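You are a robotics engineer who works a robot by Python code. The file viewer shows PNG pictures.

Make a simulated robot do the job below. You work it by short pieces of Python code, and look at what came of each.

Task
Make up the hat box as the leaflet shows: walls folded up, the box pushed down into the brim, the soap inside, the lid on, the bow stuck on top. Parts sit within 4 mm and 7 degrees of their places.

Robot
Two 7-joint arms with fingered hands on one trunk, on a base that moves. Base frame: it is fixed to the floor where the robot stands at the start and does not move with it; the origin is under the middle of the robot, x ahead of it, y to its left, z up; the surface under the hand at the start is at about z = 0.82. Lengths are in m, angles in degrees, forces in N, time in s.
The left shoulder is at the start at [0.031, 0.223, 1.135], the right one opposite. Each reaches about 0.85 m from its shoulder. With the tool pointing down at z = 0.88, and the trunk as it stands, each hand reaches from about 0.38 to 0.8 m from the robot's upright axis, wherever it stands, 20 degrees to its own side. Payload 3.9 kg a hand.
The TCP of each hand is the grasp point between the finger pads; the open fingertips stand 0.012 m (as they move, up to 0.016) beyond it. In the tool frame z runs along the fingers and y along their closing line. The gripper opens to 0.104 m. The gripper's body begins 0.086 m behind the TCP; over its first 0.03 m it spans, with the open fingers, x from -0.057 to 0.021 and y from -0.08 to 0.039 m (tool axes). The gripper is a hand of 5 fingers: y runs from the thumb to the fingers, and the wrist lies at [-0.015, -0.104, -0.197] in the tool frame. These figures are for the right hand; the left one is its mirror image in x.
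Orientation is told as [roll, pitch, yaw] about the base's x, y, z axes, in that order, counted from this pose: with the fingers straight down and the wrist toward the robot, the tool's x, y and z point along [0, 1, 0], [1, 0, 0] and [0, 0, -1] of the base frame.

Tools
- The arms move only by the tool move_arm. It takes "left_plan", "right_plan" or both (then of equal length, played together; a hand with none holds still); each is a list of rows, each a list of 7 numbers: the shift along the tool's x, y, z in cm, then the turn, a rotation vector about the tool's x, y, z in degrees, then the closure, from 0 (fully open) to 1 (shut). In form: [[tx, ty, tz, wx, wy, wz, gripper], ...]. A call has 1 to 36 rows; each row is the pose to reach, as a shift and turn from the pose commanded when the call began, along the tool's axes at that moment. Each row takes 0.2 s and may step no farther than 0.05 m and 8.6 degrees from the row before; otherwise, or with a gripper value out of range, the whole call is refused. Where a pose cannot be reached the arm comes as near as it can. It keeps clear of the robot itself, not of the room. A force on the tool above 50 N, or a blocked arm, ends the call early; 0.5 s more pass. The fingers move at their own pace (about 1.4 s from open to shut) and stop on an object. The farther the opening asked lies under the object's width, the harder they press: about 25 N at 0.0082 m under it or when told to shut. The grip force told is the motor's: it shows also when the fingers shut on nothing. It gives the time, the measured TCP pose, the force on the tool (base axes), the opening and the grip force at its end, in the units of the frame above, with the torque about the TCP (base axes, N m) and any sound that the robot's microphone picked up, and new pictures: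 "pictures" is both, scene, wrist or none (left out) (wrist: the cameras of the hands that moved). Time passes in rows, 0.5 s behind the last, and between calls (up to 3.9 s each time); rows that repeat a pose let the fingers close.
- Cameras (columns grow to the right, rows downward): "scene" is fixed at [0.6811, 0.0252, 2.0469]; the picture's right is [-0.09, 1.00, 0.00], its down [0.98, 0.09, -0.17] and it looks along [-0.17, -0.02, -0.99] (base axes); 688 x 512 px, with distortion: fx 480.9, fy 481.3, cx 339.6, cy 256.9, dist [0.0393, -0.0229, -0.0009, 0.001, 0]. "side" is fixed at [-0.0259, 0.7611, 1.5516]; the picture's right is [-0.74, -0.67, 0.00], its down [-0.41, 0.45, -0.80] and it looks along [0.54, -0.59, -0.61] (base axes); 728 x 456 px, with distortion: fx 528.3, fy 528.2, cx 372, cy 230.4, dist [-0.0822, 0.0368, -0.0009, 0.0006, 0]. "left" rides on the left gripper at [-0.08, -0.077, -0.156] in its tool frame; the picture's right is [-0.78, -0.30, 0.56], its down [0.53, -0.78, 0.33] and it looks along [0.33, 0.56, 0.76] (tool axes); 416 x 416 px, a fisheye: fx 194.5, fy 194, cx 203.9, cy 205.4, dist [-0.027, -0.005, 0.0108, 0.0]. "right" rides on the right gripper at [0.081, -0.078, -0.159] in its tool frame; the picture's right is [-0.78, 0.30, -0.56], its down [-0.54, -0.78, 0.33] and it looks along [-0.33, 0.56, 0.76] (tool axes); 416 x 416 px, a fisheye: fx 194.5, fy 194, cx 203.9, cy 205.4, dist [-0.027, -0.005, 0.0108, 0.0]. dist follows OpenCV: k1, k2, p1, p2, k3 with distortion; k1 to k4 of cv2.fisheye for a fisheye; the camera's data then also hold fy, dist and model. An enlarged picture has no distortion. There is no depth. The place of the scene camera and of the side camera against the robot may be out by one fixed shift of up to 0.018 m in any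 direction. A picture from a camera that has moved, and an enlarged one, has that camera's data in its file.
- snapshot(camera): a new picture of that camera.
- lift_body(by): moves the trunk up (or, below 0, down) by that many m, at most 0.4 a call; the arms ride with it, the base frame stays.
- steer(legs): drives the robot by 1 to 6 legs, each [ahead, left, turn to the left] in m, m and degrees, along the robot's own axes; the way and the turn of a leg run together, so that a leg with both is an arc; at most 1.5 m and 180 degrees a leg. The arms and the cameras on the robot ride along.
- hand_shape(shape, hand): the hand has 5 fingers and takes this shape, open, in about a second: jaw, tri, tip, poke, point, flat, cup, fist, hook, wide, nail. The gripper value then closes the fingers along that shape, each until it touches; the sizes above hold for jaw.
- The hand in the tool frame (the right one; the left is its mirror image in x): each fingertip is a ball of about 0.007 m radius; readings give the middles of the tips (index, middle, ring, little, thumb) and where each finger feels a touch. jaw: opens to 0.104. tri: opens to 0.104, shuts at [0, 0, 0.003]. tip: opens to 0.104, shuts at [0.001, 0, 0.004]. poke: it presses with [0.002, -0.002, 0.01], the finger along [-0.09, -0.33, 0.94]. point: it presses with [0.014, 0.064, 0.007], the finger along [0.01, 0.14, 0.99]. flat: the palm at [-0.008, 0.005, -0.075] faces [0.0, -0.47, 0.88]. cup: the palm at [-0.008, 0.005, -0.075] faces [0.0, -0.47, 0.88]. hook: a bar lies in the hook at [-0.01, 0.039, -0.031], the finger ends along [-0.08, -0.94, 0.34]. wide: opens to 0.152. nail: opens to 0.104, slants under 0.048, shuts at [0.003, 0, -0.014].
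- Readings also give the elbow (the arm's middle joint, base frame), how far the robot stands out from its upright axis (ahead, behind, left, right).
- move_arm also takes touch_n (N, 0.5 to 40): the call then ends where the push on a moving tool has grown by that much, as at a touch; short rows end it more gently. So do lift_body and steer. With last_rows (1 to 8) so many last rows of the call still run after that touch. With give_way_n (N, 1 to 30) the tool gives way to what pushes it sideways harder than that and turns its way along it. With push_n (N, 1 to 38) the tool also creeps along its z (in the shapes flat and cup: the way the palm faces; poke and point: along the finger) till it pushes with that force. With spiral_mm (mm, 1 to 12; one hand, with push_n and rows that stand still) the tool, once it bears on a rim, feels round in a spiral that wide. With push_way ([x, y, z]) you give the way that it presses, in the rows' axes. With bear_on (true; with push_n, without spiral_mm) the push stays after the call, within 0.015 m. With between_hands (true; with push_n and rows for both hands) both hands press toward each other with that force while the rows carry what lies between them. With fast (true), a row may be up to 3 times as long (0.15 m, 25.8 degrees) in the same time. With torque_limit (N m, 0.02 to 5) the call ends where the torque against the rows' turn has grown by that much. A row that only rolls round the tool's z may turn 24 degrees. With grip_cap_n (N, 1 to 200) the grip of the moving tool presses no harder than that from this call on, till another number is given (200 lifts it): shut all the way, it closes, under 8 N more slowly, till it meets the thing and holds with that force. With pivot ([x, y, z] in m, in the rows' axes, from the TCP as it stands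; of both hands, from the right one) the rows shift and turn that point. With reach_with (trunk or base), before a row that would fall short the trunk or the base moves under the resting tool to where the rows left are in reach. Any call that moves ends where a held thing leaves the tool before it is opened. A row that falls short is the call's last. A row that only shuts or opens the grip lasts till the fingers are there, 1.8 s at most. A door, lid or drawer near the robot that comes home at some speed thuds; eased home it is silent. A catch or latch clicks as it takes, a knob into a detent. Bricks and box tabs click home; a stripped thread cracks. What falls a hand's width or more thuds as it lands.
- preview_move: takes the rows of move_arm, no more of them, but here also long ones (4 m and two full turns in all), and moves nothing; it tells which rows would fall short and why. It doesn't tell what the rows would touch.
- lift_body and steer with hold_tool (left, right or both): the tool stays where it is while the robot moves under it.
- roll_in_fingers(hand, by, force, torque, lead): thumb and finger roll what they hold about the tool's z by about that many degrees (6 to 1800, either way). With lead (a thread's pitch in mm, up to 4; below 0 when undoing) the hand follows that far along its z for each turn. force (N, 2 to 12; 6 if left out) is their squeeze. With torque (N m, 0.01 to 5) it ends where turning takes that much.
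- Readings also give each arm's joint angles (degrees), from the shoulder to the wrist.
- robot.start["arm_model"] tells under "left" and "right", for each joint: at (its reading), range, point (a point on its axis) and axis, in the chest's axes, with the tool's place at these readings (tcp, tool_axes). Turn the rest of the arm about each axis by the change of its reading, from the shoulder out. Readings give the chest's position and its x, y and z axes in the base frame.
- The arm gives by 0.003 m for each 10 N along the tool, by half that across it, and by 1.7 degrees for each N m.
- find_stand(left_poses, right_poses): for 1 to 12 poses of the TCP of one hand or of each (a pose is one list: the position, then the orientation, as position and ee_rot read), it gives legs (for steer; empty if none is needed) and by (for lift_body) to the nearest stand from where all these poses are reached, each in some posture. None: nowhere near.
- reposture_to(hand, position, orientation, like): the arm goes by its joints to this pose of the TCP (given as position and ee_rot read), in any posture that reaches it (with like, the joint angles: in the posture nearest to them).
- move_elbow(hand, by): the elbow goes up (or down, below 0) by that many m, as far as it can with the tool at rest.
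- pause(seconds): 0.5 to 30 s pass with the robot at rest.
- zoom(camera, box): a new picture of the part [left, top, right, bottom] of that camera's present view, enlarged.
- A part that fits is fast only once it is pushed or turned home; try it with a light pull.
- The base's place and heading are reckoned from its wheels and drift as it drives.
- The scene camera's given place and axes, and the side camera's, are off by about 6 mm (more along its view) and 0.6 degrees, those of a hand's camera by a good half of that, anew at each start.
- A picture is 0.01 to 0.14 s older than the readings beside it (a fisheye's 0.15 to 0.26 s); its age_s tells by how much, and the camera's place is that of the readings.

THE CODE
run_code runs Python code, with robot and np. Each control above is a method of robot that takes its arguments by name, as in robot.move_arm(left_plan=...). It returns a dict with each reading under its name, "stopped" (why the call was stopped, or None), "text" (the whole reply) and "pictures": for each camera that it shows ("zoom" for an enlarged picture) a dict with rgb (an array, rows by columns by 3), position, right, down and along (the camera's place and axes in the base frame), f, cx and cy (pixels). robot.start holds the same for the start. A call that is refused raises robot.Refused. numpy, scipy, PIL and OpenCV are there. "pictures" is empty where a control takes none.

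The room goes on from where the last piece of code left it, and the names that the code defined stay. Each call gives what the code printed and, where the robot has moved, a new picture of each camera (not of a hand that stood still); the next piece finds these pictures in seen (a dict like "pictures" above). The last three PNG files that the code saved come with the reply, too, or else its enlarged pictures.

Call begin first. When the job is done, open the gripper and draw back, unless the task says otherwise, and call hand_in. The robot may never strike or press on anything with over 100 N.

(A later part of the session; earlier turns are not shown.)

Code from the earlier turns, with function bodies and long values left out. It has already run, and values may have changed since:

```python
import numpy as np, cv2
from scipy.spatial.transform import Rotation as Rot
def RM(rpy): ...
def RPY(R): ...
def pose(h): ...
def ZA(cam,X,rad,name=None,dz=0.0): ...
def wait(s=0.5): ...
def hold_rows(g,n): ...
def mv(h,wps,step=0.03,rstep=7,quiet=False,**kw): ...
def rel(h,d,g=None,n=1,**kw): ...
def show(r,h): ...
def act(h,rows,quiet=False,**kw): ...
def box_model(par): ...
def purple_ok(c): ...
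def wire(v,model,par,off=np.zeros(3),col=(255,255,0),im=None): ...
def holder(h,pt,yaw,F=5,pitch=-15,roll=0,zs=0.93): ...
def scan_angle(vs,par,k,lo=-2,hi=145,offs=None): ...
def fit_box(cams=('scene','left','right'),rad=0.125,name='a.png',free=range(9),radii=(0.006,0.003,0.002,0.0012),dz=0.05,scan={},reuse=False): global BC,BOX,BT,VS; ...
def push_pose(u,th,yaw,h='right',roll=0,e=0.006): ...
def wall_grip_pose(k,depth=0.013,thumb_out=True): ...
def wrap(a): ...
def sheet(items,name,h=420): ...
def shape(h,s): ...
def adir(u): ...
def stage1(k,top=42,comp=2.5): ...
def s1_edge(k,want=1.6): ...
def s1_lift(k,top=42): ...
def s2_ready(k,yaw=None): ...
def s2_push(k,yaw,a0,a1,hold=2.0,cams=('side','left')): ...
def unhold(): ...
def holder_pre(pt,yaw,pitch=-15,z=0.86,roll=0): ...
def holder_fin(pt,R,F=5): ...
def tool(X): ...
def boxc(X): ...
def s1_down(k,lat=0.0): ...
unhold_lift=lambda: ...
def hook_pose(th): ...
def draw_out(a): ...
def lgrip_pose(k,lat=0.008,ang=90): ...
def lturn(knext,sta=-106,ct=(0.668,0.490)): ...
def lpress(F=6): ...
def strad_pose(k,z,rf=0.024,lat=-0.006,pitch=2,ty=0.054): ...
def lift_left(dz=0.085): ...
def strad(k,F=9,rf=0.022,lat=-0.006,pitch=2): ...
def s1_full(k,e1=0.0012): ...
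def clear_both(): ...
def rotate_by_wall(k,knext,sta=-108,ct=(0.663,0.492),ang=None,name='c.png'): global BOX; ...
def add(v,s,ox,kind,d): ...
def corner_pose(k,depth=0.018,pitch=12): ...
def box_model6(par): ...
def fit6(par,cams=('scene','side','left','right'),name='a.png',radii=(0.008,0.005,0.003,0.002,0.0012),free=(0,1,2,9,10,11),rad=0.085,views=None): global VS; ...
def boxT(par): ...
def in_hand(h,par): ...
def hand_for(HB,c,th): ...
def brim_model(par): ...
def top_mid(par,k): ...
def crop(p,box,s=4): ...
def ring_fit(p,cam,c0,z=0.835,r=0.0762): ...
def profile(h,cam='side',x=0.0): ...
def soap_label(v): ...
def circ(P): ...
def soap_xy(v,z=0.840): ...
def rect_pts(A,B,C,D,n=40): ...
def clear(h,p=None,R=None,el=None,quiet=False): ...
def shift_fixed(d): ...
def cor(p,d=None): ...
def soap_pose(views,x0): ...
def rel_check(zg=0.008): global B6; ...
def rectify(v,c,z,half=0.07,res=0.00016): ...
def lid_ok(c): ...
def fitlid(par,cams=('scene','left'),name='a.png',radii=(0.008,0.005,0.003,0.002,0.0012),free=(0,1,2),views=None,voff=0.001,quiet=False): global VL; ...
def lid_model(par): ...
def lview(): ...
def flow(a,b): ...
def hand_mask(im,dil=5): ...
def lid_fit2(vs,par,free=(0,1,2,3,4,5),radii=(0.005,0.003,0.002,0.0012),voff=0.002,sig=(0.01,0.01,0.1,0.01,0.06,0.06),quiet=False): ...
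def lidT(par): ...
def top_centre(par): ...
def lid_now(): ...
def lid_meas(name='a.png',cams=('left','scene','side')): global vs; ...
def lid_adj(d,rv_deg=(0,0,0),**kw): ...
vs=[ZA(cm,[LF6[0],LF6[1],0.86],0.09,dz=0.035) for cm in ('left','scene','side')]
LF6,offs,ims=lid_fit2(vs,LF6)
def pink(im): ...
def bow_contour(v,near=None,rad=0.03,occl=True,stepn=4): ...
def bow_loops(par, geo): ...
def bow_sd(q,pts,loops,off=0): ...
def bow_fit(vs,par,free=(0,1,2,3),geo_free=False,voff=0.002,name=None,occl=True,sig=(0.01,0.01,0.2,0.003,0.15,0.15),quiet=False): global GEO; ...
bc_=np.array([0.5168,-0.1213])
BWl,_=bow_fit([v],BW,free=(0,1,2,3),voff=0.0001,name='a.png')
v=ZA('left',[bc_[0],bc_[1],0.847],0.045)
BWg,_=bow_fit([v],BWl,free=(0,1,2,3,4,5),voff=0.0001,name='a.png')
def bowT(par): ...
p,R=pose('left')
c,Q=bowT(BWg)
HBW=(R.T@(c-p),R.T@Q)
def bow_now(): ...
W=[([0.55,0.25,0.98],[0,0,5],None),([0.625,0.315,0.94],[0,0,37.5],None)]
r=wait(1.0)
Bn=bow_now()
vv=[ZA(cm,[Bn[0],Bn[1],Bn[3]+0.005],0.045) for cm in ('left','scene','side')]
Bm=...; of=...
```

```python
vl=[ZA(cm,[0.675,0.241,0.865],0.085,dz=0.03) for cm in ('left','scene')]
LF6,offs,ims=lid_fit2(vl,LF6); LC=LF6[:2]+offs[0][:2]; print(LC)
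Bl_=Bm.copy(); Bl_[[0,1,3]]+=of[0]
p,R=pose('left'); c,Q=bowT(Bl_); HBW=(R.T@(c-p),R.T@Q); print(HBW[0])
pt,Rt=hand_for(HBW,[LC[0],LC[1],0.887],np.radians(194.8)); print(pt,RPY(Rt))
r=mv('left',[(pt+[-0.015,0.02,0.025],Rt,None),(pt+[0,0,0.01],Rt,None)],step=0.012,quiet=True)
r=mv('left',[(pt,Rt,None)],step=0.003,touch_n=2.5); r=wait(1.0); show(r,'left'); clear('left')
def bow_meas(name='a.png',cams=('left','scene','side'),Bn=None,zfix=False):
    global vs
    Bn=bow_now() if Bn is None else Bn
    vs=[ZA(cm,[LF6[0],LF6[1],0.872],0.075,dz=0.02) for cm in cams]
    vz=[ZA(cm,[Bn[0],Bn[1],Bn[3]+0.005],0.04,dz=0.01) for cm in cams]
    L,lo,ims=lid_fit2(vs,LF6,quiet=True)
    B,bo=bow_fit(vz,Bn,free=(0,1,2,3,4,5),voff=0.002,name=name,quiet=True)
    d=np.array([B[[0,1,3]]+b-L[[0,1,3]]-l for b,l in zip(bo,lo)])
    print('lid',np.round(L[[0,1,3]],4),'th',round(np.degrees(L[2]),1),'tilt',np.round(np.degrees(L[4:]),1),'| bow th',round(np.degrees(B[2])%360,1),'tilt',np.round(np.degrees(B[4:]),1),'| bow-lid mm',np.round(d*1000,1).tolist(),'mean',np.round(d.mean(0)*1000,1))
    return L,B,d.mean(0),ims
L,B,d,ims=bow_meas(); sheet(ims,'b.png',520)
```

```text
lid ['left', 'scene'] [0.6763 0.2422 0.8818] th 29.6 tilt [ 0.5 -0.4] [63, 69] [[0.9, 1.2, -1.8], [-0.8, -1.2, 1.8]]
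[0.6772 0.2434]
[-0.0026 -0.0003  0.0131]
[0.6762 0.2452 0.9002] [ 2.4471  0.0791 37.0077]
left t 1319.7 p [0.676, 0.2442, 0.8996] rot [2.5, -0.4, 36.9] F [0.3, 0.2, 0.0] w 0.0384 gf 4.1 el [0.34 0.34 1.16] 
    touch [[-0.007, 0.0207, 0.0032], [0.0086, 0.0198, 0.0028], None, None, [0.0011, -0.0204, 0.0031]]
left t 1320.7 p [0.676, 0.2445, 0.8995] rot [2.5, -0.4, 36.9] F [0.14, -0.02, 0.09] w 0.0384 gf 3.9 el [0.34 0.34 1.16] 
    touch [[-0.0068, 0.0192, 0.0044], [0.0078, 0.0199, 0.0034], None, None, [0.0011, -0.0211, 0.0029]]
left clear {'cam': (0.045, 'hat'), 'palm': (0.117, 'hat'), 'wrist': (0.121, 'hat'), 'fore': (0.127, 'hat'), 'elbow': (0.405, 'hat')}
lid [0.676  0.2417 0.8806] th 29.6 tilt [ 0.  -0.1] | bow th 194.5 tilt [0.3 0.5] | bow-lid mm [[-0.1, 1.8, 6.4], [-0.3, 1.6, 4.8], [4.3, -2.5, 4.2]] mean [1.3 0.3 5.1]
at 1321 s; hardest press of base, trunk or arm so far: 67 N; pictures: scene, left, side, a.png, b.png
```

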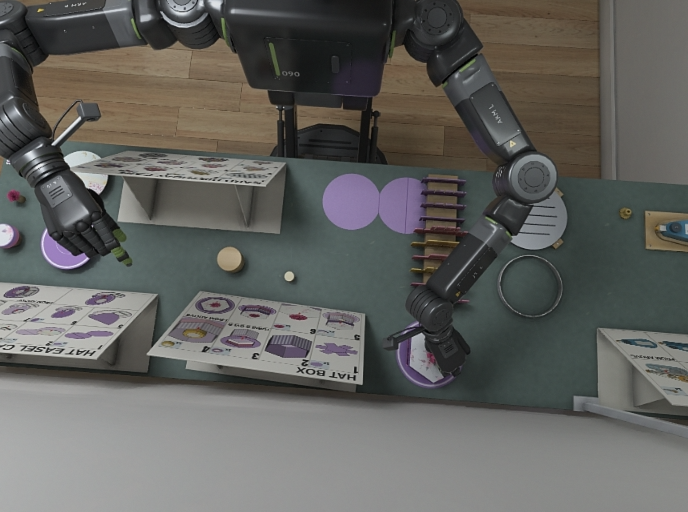

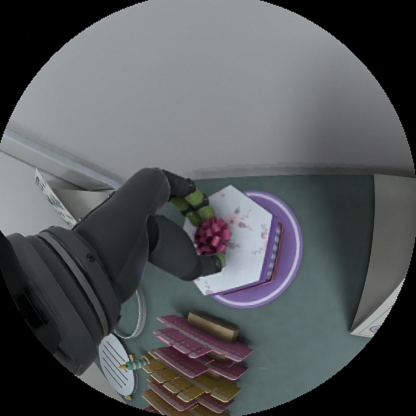

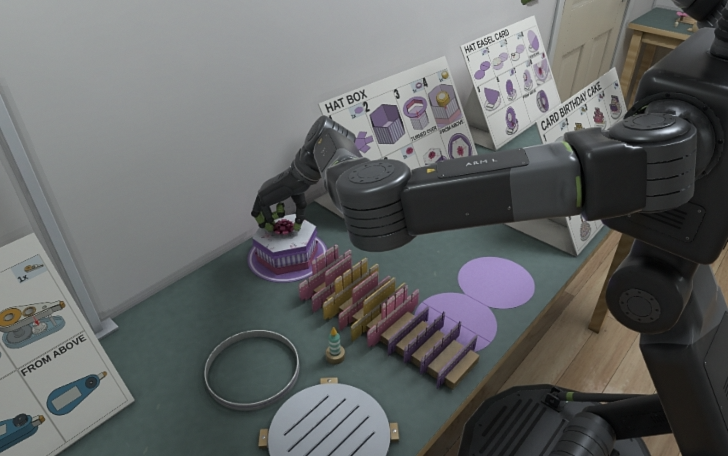

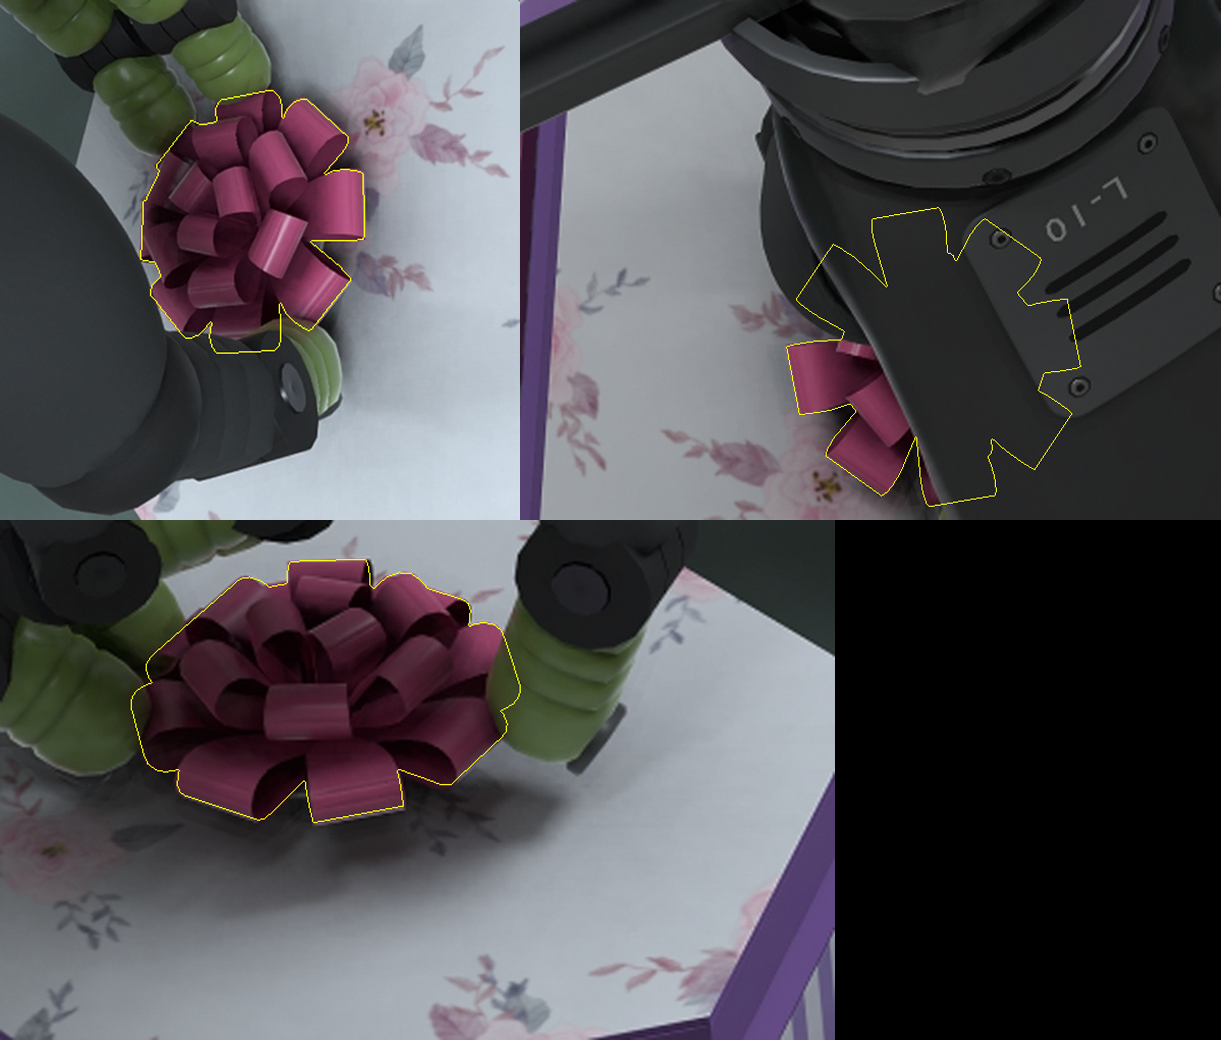

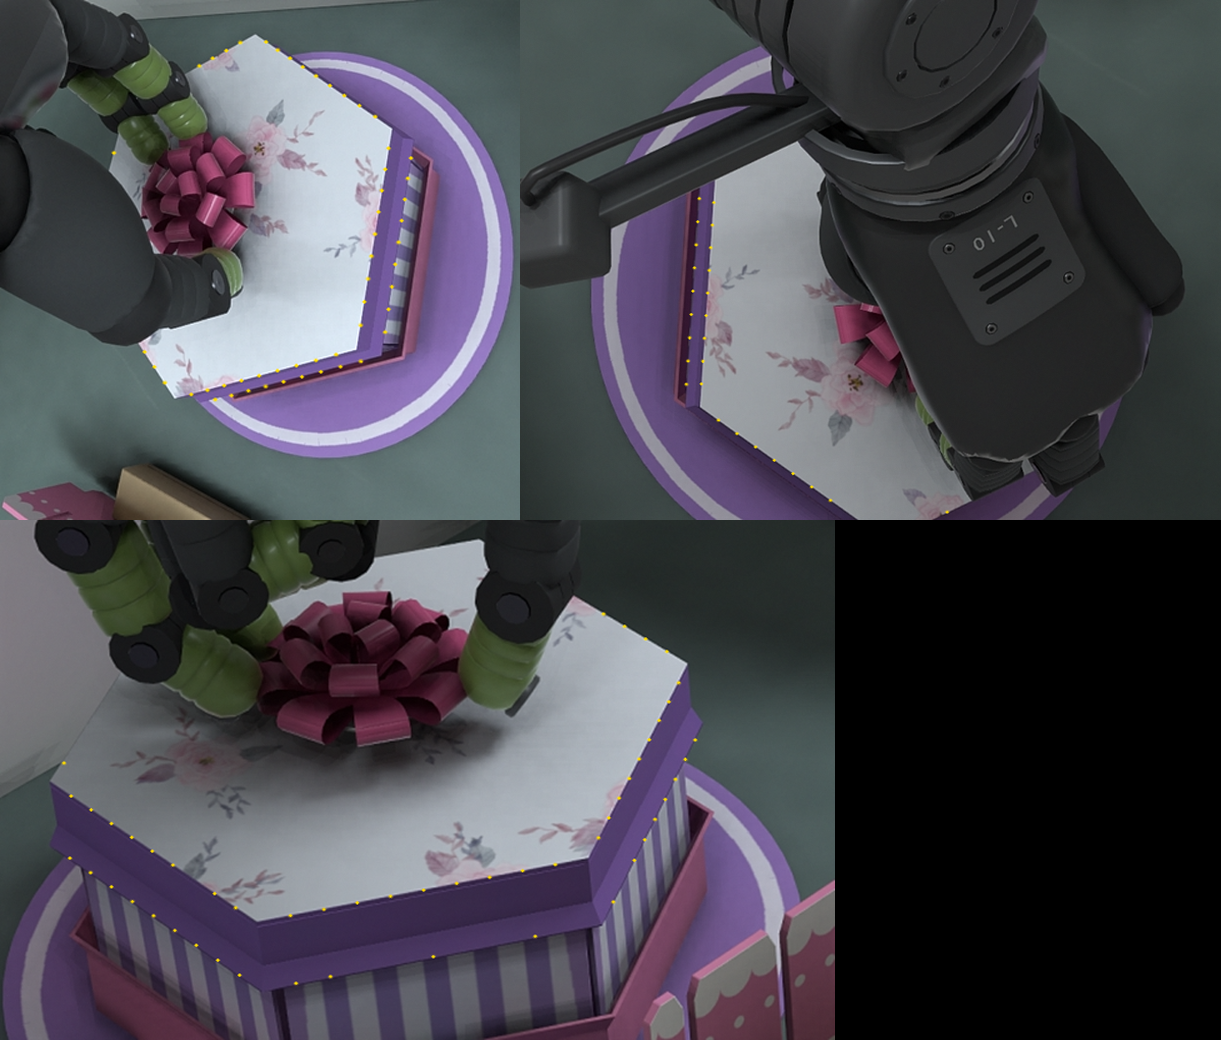

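```python
def tri_delta(vs,ds,c):
    A=np.zeros((3,3)); b=np.zeros(3)
    for v,d in zip(vs,ds):
        u=c-cor(v)['position']; u/=np.linalg.norm(u); P=np.eye(3)-np.outer(u,u); A+=P; b+=P@d
    return np.linalg.solve(A,b)
def bow_meas(name='a.png',cams=('left','scene','side'),Bn=None):
    global vs,vz
    Bn=bow_now() if Bn is None else Bn
    vs=[ZA(cm,[LF6[0],LF6[1],0.872],0.075,dz=0.02) for cm in cams]
    vz=[ZA(cm,[Bn[0],Bn[1],Bn[3]+0.005],0.04,dz=0.01) for cm in cams]
    L,lo,ims=lid_fit2(vs,LF6,quiet=True)
    B,bo=bow_fit(vz,Bn,free=(0,1,2,3,4,5),voff=0.002,name=name,quiet=True)
    ds=np.array([B[[0,1,3]]+b-L[[0,1,3]]-l for b,l in zip(bo,lo)]); d=tri_delta(vs,ds,L[[0,1,3]])
    print('lid',np.round(L[[0,1,3]],4),'th',round(np.degrees(L[2]),1),'tilt',np.round(np.degrees(L[4:]),1),'| bow th',round(np.degrees(B[2])%360,1),'tilt',np.round(np.degrees(B[4:]),1),'| bow-lid mm',np.round(ds*1000,1).tolist(),'triangulated',np.round(d*1000,1))
    return L,B,d,ims
L,B,d,ims=bow_meas(name=None)
rel('left',[-d[0],-d[1],-0.0035],step=0.002,quiet=True,touch_n=2.5); r=wait(0.8); show(r,'left')
L,B,d,ims=bow_meas()
```

```text
lid [0.676  0.2417 0.8807] th 29.6 tilt [ 0.  -0.1] | bow th 194.6 tilt [0.2 0.4] | bow-lid mm [[-0.1, 1.8, 6.4], [-0.3, 1.6, 4.7], [4.5, -2.7, 4.0]] triangulated [-0.3  0.7  8.3]
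left t 1322.3 p [0.6764, 0.2446, 0.898] rot [2.5, -0.4, 36.9] F [-0.16, 0.04, -0.06] w 0.0384 gf 4.1 el [0.33 0.34 1.15] 
    touch [[-0.007, 0.0201, 0.0032], [0.0077, 0.0205, 0.0029], None, None, [0.0005, -0.0209, 0.0021]]
lid [0.6765 0.2416 0.8806] th 29.6 tilt [ 0.1 -0.2] | bow th 194.8 tilt [0.3 0.2] | bow-lid mm [[0.0, 1.0, 3.8], [-0.3, 0.6, 2.8], [4.6, -3.7, 1.4]] triangulated [-0.2 -0.2  5.8]
at 1322 s; hardest press of base, trunk or arm so far: 67 N; pictures: scene, side, a.png
```

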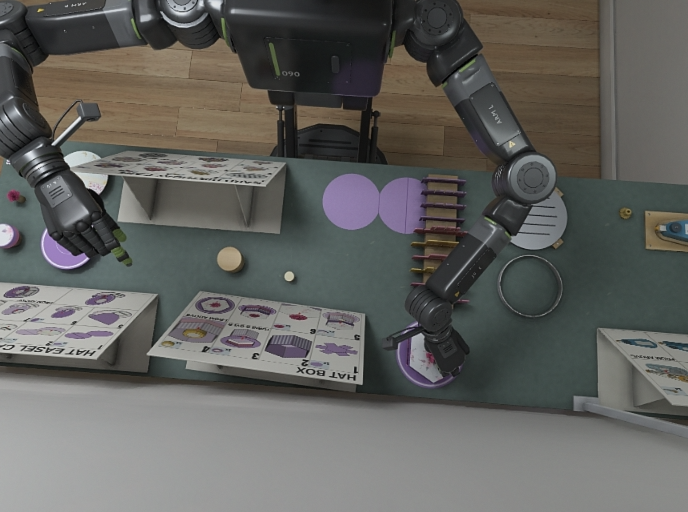

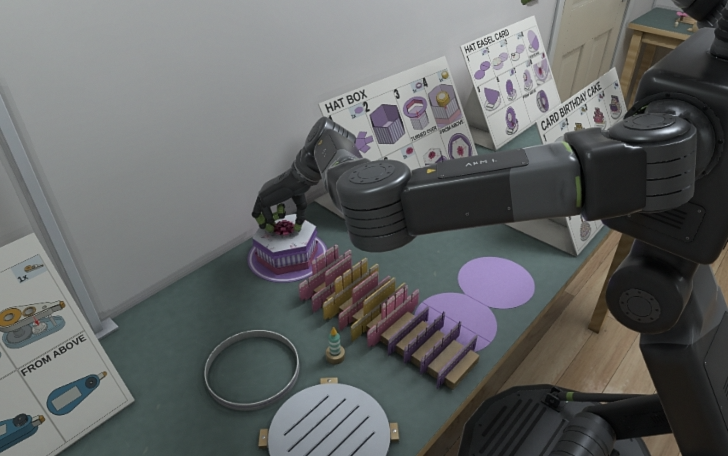

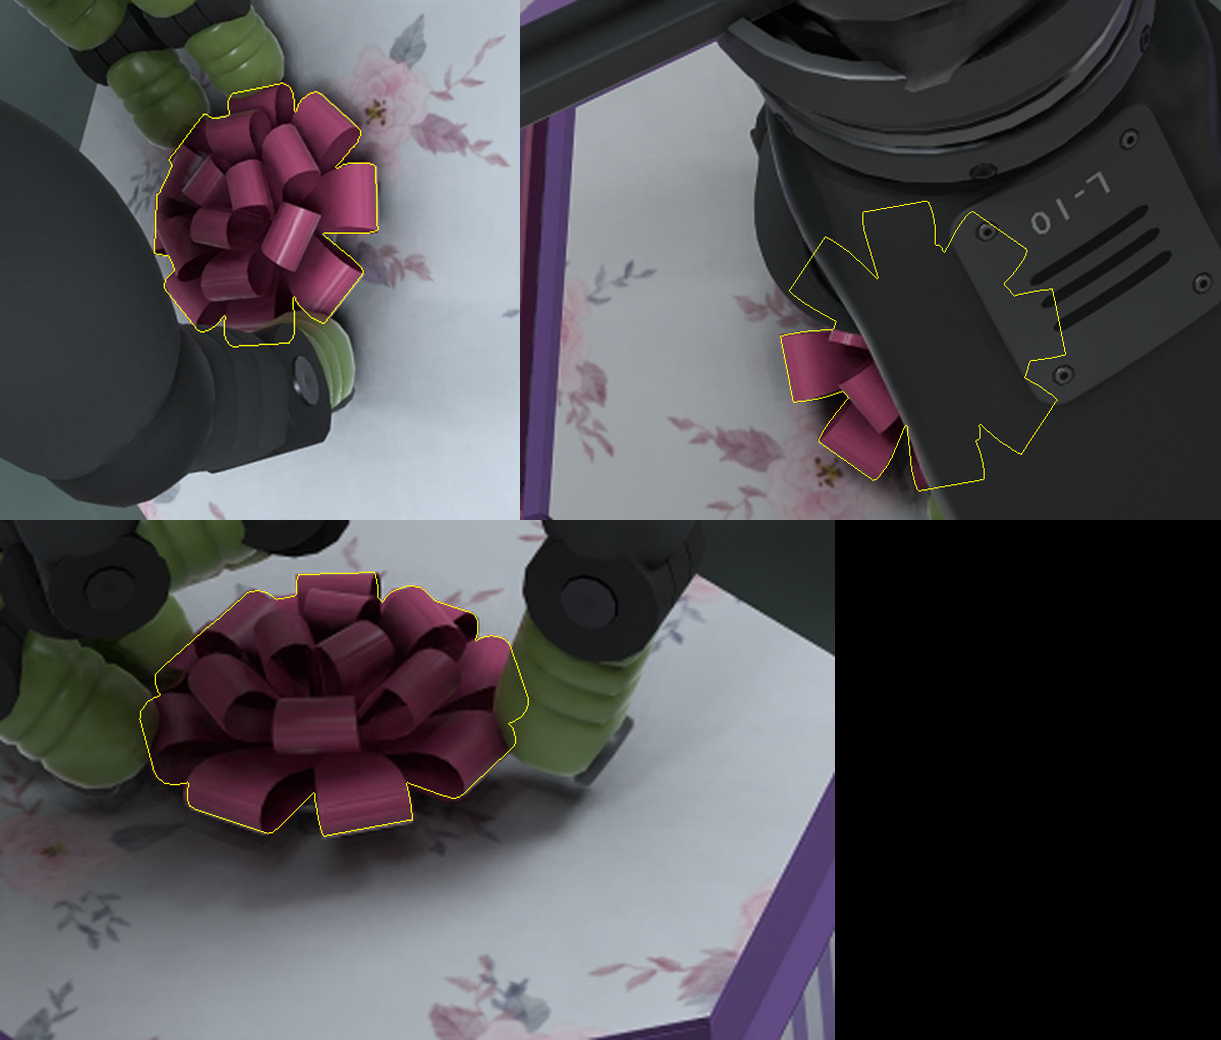

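```python
r=rel('left',[0,0,-0.009],step=0.0008,touch_n=2.5); r=wait(0.8); show(r,'left'); print(r['left_ft_torque'],r['left_fingertips'])
L,B,d,ims=bow_meas()
```

```text
left t 1324.6 p [0.6764, 0.2428, 0.8935] rot [2.5, -0.3, 36.9] F [-0.6, -0.7, 0.9] w 0.0384 gf 3.9 el [0.33 0.34 1.15] | STOP: stopped in row 9 (left hand): the force on the tool changed by as much as was asked; the commanded pose now li
    touch [[-0.0072, 0.0206, 0.0041], [0.0072, 0.0203, 0.0025], None, None, [-0.0001, -0.023, 0.0056]]
left t 1325.4 p [0.6767, 0.2431, 0.894] rot [2.5, -0.4, 36.9] F [-0.3, -0.29, 0.36] w 0.0384 gf 4.1 el [0.34 0.34 1.15] 
    touch [[-0.007, 0.0205, 0.0038], [0.0074, 0.0201, 0.0028], None, None, [-0.0005, -0.0223, 0.0047]]
[-0.02, 0.0, -0.02] [[-0.0087, 0.0263, 0.0045], [0.008, 0.0263, 0.0029], [0.0243, -0.006, -0.0619], [0.0371, -0.0071, -0.0678], [0.0006, -0.0273, 0.0025]]
lid [0.6759 0.242  0.8811] th 29.7 tilt [ 0.1 -0.2] | bow th 195.1 tilt [0.3 0.4] | bow-lid mm [[0.5, 0.8, 0.0], [0.3, 0.4, -0.9], [4.5, -3.6, -1.9]] triangulated [ 0.3 -0.4  2. ]
at 1325 s; hardest press of base, trunk or arm so far: 67 N; pictures: scene, left, side, a.png
```

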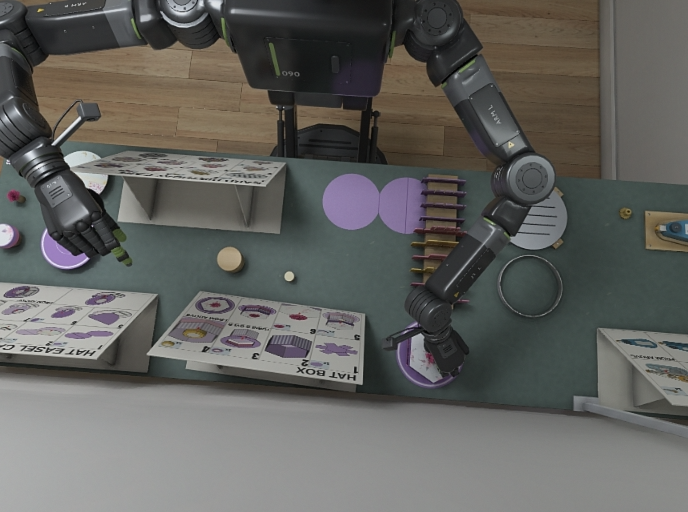

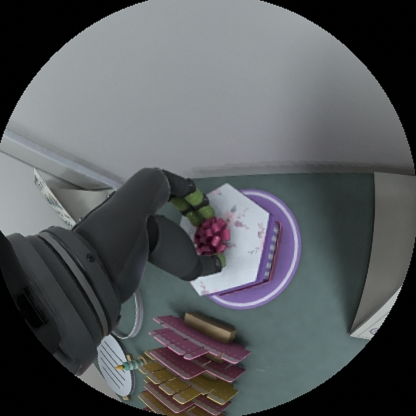

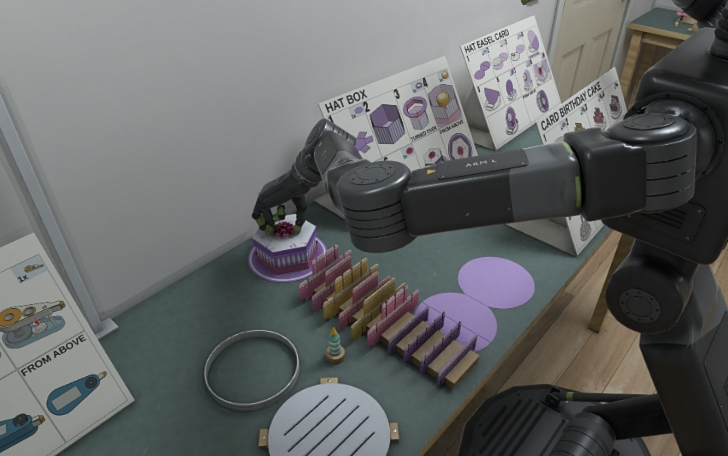

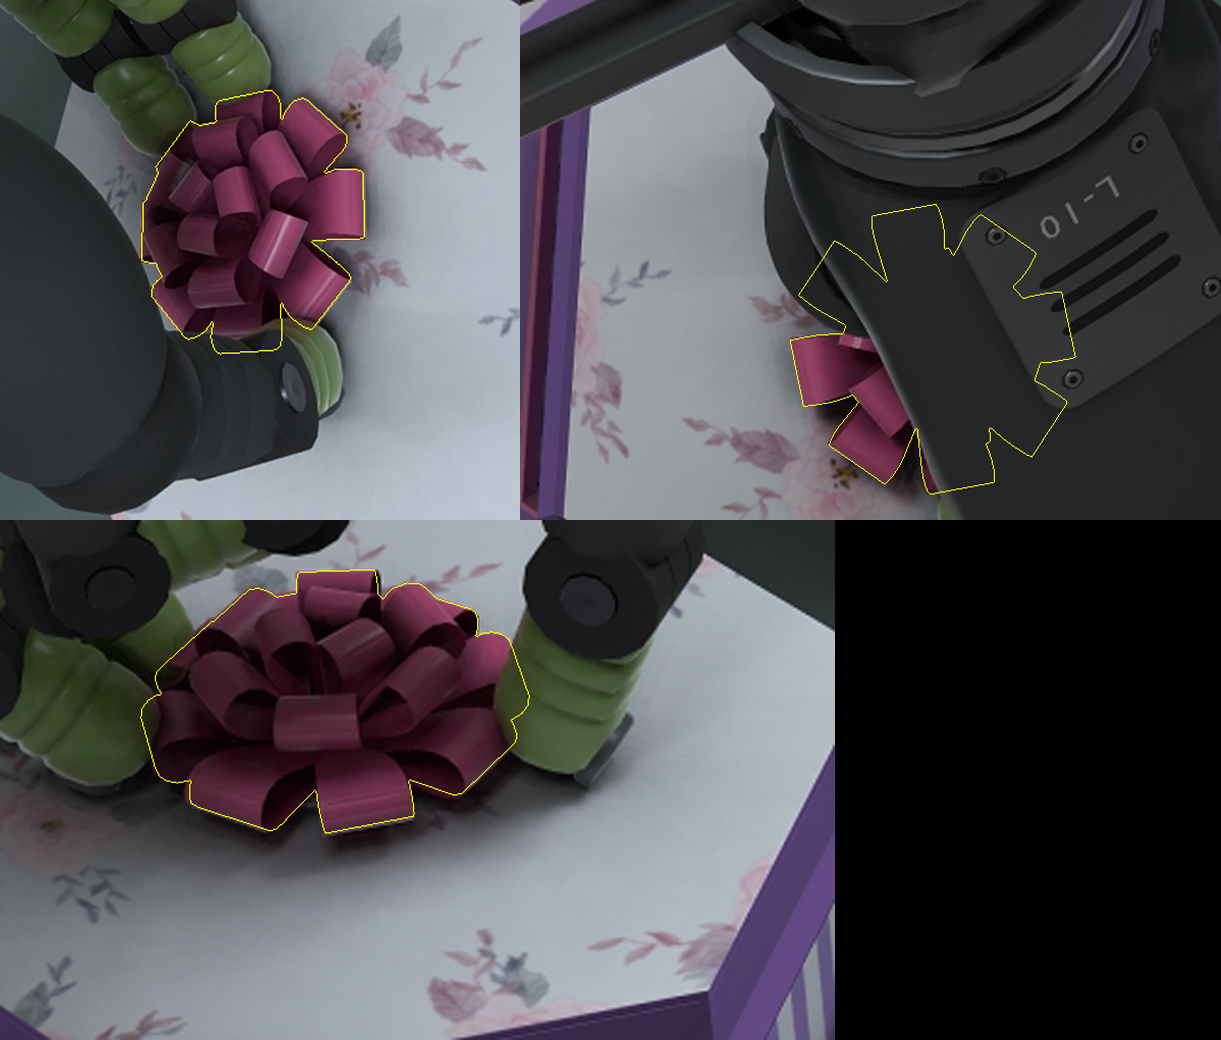

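```python
r=act('left',[[0,0,-0.03,0,0,0,0.62],[0,0,-0.04,0,0,0,0.58],[0,0,-0.05,0,0,0,0.55],[0,0,-0.06,0,0,0,0.5],[0,0,-0.1,0,0,0,0.44]])
Bk=B.copy(); Bk[3]=0.8815
r=rel('left',[0,0,0.035],step=0.006); r=wait(0.8); show(r,'left')
L,B,d,ims=bow_meas(Bn=Bk)
```

```text
left t 1327.5 p [0.6759, 0.2445, 0.8952] rot [2.5, -0.4, 36.9] F [0.5, 0.1, -0.3] w 0.0579 gf 0.1 el [0.33 0.34 1.15] 
left t 1329.1 p [0.6756, 0.2438, 0.9305] rot [2.5, -0.4, 36.9] F [-0.2, 0.1, 0.2] w 0.0583 gf 0.1 el [0.33 0.35 1.17] 
left t 1329.9 p [0.6756, 0.2438, 0.9303] rot [2.5, -0.4, 36.9] F [-0.01, 0.25, -0.06] w 0.0583 gf 0.0 el [0.33 0.35 1.17] 
lid [0.6746 0.2416 0.882 ] th 29.6 tilt [ 0.1 -0.3] | bow th 193.8 tilt [0.2 0.1] | bow-lid mm [[0.9, 1.5, -1.5], [0.7, 1.1, -1.4], [4.9, -2.7, -3.2]] triangulated [0.7 0.5 0.6]
at 1330 s; hardest press of base, trunk or arm so far: 67 N; pictures: scene, left, side, a.png
```

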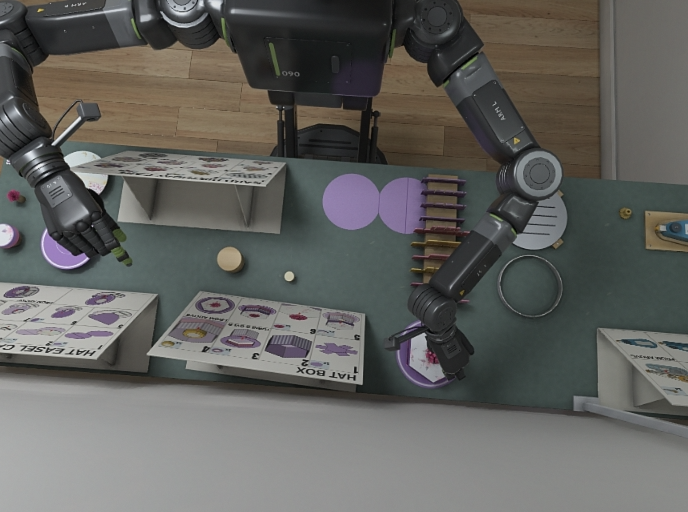

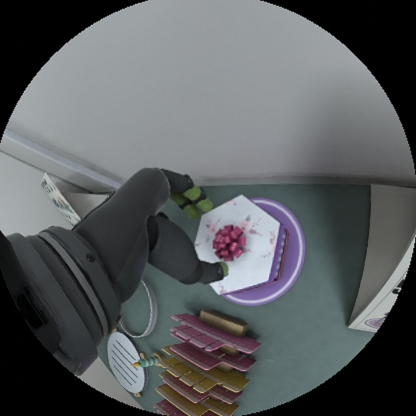

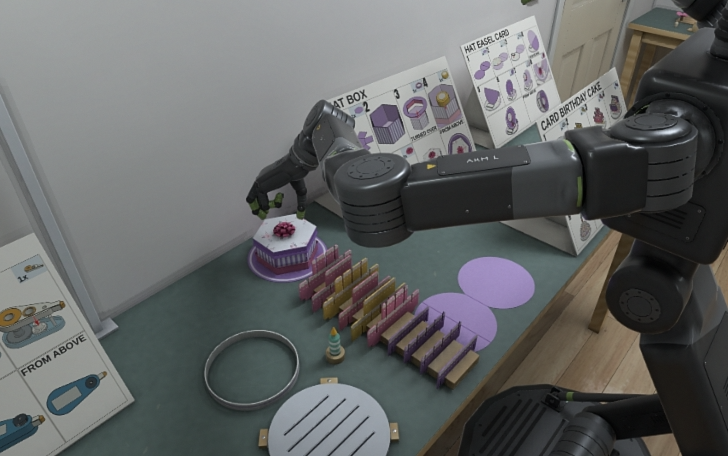

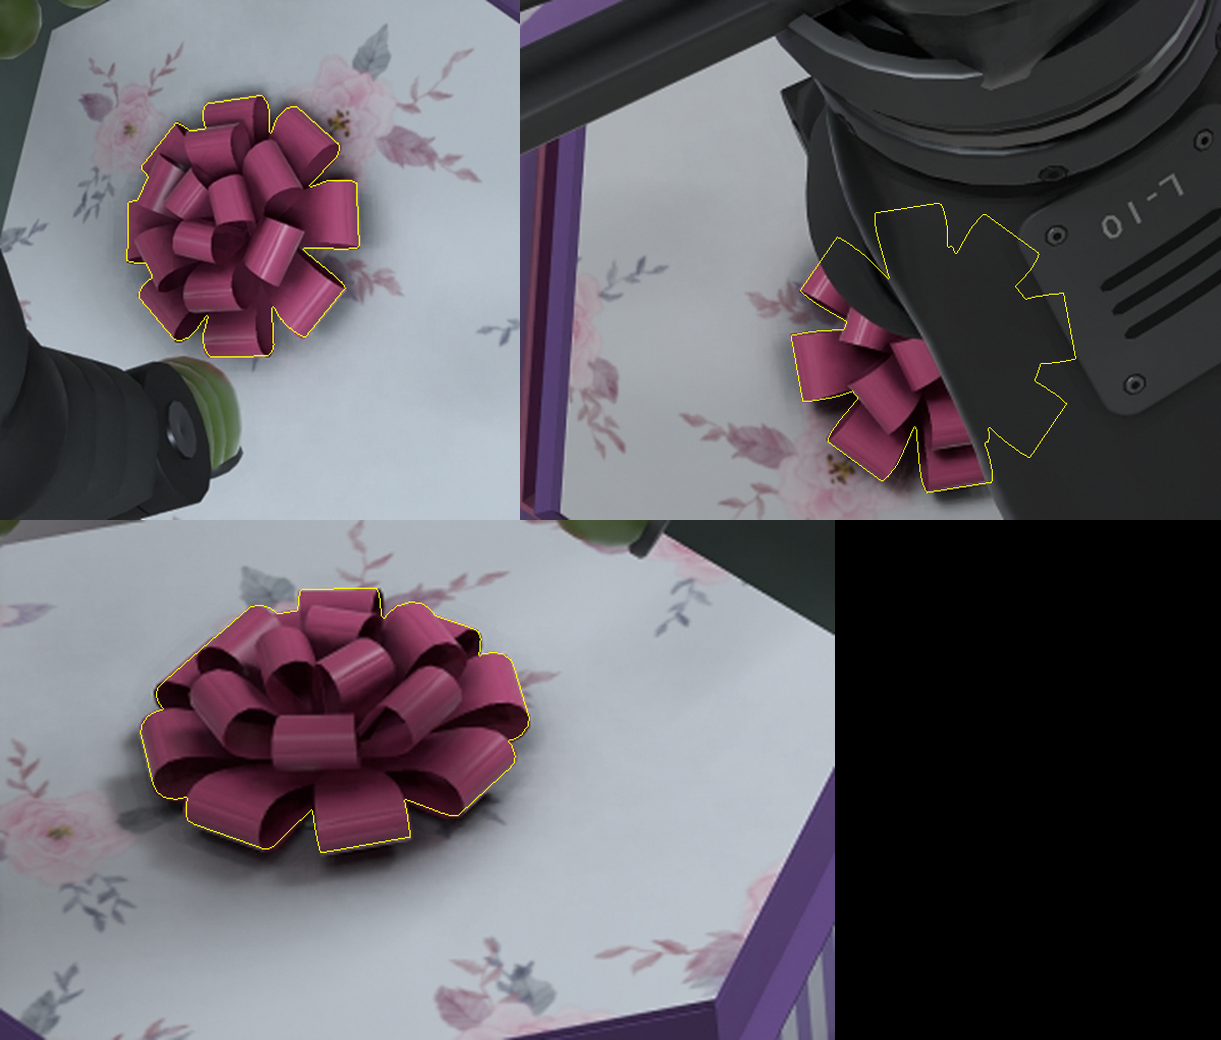

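```python
v=ZA('left',[LF6[0],LF6[1],0.872],0.075,dz=0.02); Lc,_,_=lid_fit2([v],L,free=(0,1,2,3),voff=0.0001)
Rp=RM([0,0,37]); pc=np.array([Lc[0],Lc[1],0])+[0.0007,0.0005,0]-Rp@np.array([0,0.0018,0])
r=mv('left',[(pc+[0,0,0.925],Rp,0.93,6)],grip_cap_n=10); r=wait(0.5); print(r['left_fingertips'])
r=mv('left',[(pc+[0,0,0.903],Rp,0.93)],step=0.001,touch_n=2); r=wait(0.5); show(r,'left')
vz=[ZA(cm,[Lc[0],Lc[1],0.895],0.045,dz=0.01) for cm in ('left','side')]; sheet(vz,'a.png',520)
```

```text
lid ['left'] [0.6762 0.2411 0.8812] th 29.4 tilt [ 0.1 -0.3] [56] [[0.0, -0.0, -0.0]]
left t 1331.6 p [0.6769, 0.2408, 0.9257] rot [0.1, 0.2, 37.0] F [0.7, 0.6, 0.3] w 0.01 gf 0.0 el [0.33 0.35 1.16] 
[[-0.0086, 0.0103, 0.003], [0.0093, 0.0097, 0.0029], [0.0246, -0.0063, -0.056], [0.0351, -0.0096, -0.062], [-0.0001, -0.0111, 0.0018]]
left t 1336.2 p [0.6761, 0.2408, 0.9107] rot [0.1, 0.1, 37.0] F [0.2, 0.4, 0.2] w 0.0077 gf 0.1 el [0.33 0.35 1.15] | STOP: stopped in row 18 (left hand): the force on the tool changed by as much as was asked; the commanded pose now l
    touch [None, [0.0035, 0.0082, 0.0114], None, None, None]
left t 1336.7 p [0.6764, 0.2403, 0.9111] rot [0.1, 0.1, 37.0] F [0.15, 0.52, 0.97] w 0.0075 gf 0.0 el [0.33 0.35 1.16] 
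    touch [None, [0.0039, 0.0074, 0.0122], None, None, None]
at 1337 s; hardest press of base, trunk or arm so far: 67 N; pictures: scene, left, side, a.png
```

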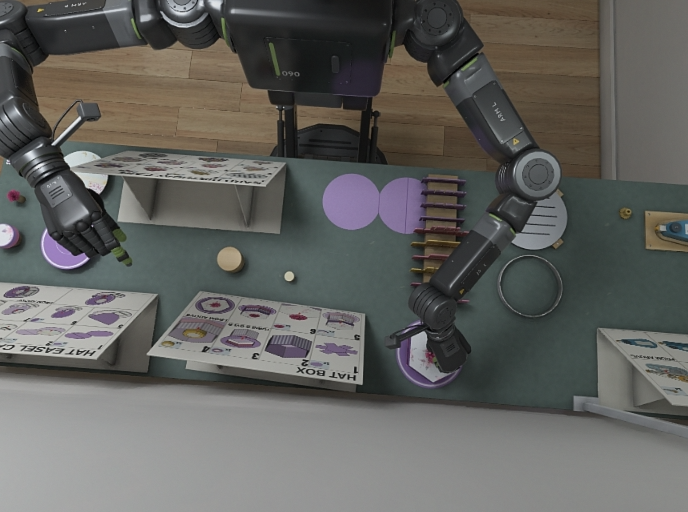

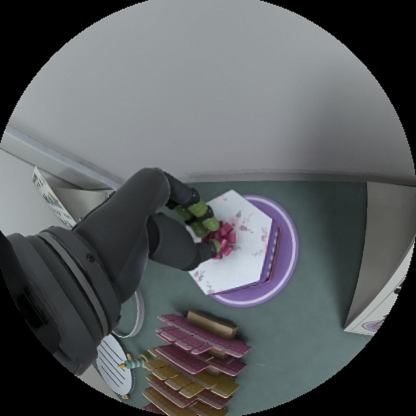

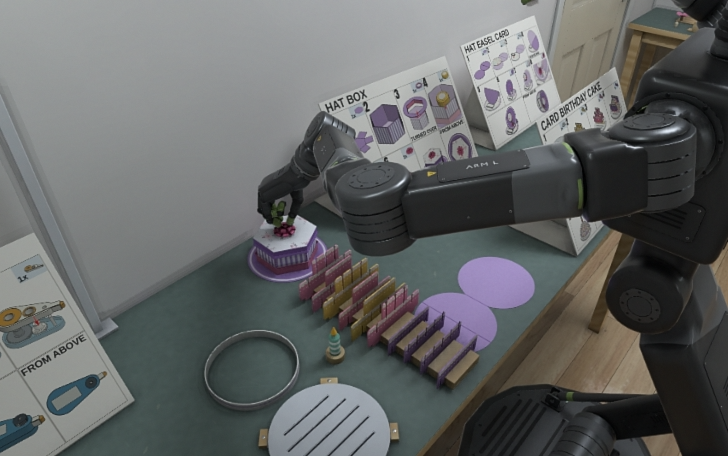

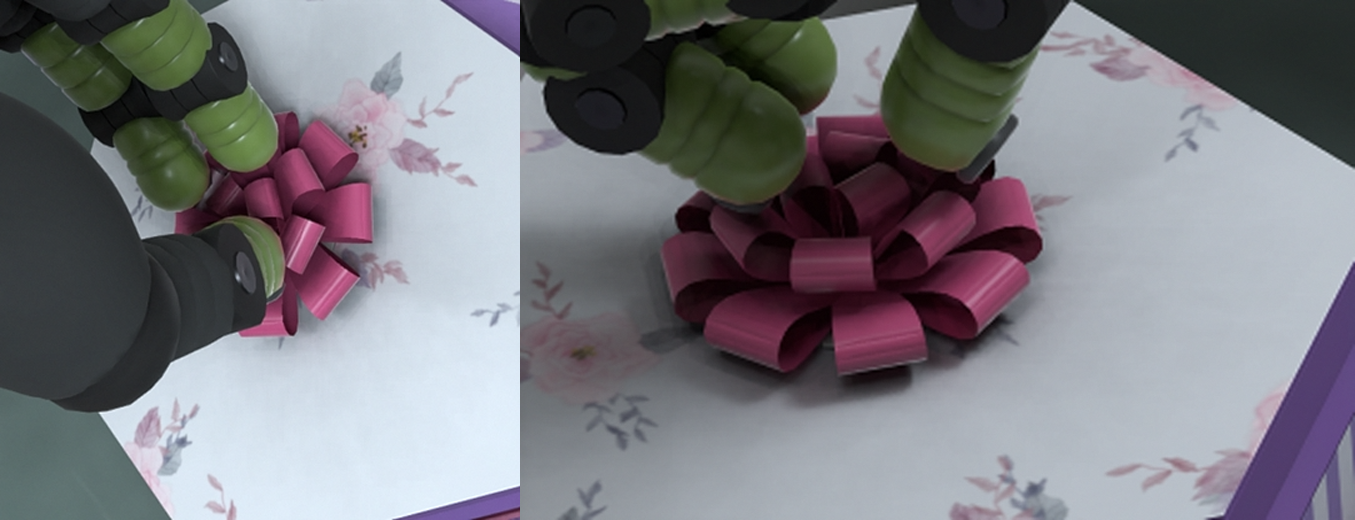

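```python
r=act('left',hold_rows(0.93,10),push_n=5); print([l for l in r['text'].split('\n') if 'sound' in l or 'hear' in l or 'click' in l])
r=act('left',hold_rows(0.93,22),push_n=10); print([l for l in r['text'].split('\n') if 'sound' in l or 'hear' in l or 'click' in l])
vz=[ZA(cm,[Lc[0],Lc[1],0.895],0.045,dz=0.01) for cm in ('left','side')]; sheet(vz,'b.png',520)
rel('left',[0,0,0.008],step=0.002,quiet=True); r=rel('left',[0,0,0.02],0.45,n=4,step=0.006); r=wait(0.8); show(r,'left')
L,B,d,ims=bow_meas(Bn=B)
```

```text
left t 1339.2 p [0.6758, 0.2408, 0.9115] rot [0.1, -0.1, 37.0] F [0.33, 0.54, 4.39] w 0.0076 gf 0.1 el [0.33 0.35 1.15] 
    touch [None, [0.0056, 0.0085, 0.0104], None, None, None]
[]
left t 1344.2 p [0.6766, 0.2416, 0.9101] rot [-0.2, -0.1, 37.2] F [0.17, 1.57, 9.27] w 0.0087 gf 0.1 el [0.33 0.35 1.16] 
    touch [None, [0.0039, 0.0079, 0.0105], None, None, None]
[]
left t 1346.8 p [0.6756, 0.2408, 0.9314] rot [0.1, 0.4, 37.1] F [-0.4, 0.5, 0.0] w 0.0522 gf 0.0 el [0.33 0.35 1.16] 
left t 1347.6 p [0.6756, 0.2413, 0.9313] rot [0.1, 0.4, 37.1] F [0.17, -0.47, -0.14] w 0.0555 gf 0.0 el [0.33 0.35 1.16] 
lid [0.6732 0.2393 0.8816] th 29.6 tilt [ 0.2 -0.4] | bow th 193.7 tilt [0.2 0.1] | bow-lid mm [[0.9, 1.3, -1.1], [0.8, 0.9, -0.9], [4.8, -2.7, -3.2]] triangulated [0.8 0.4 0.6]
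at 1348 s; hardest press of base, trunk or arm so far: 67 N; pictures: scene, left, side, b.png, a.png
```

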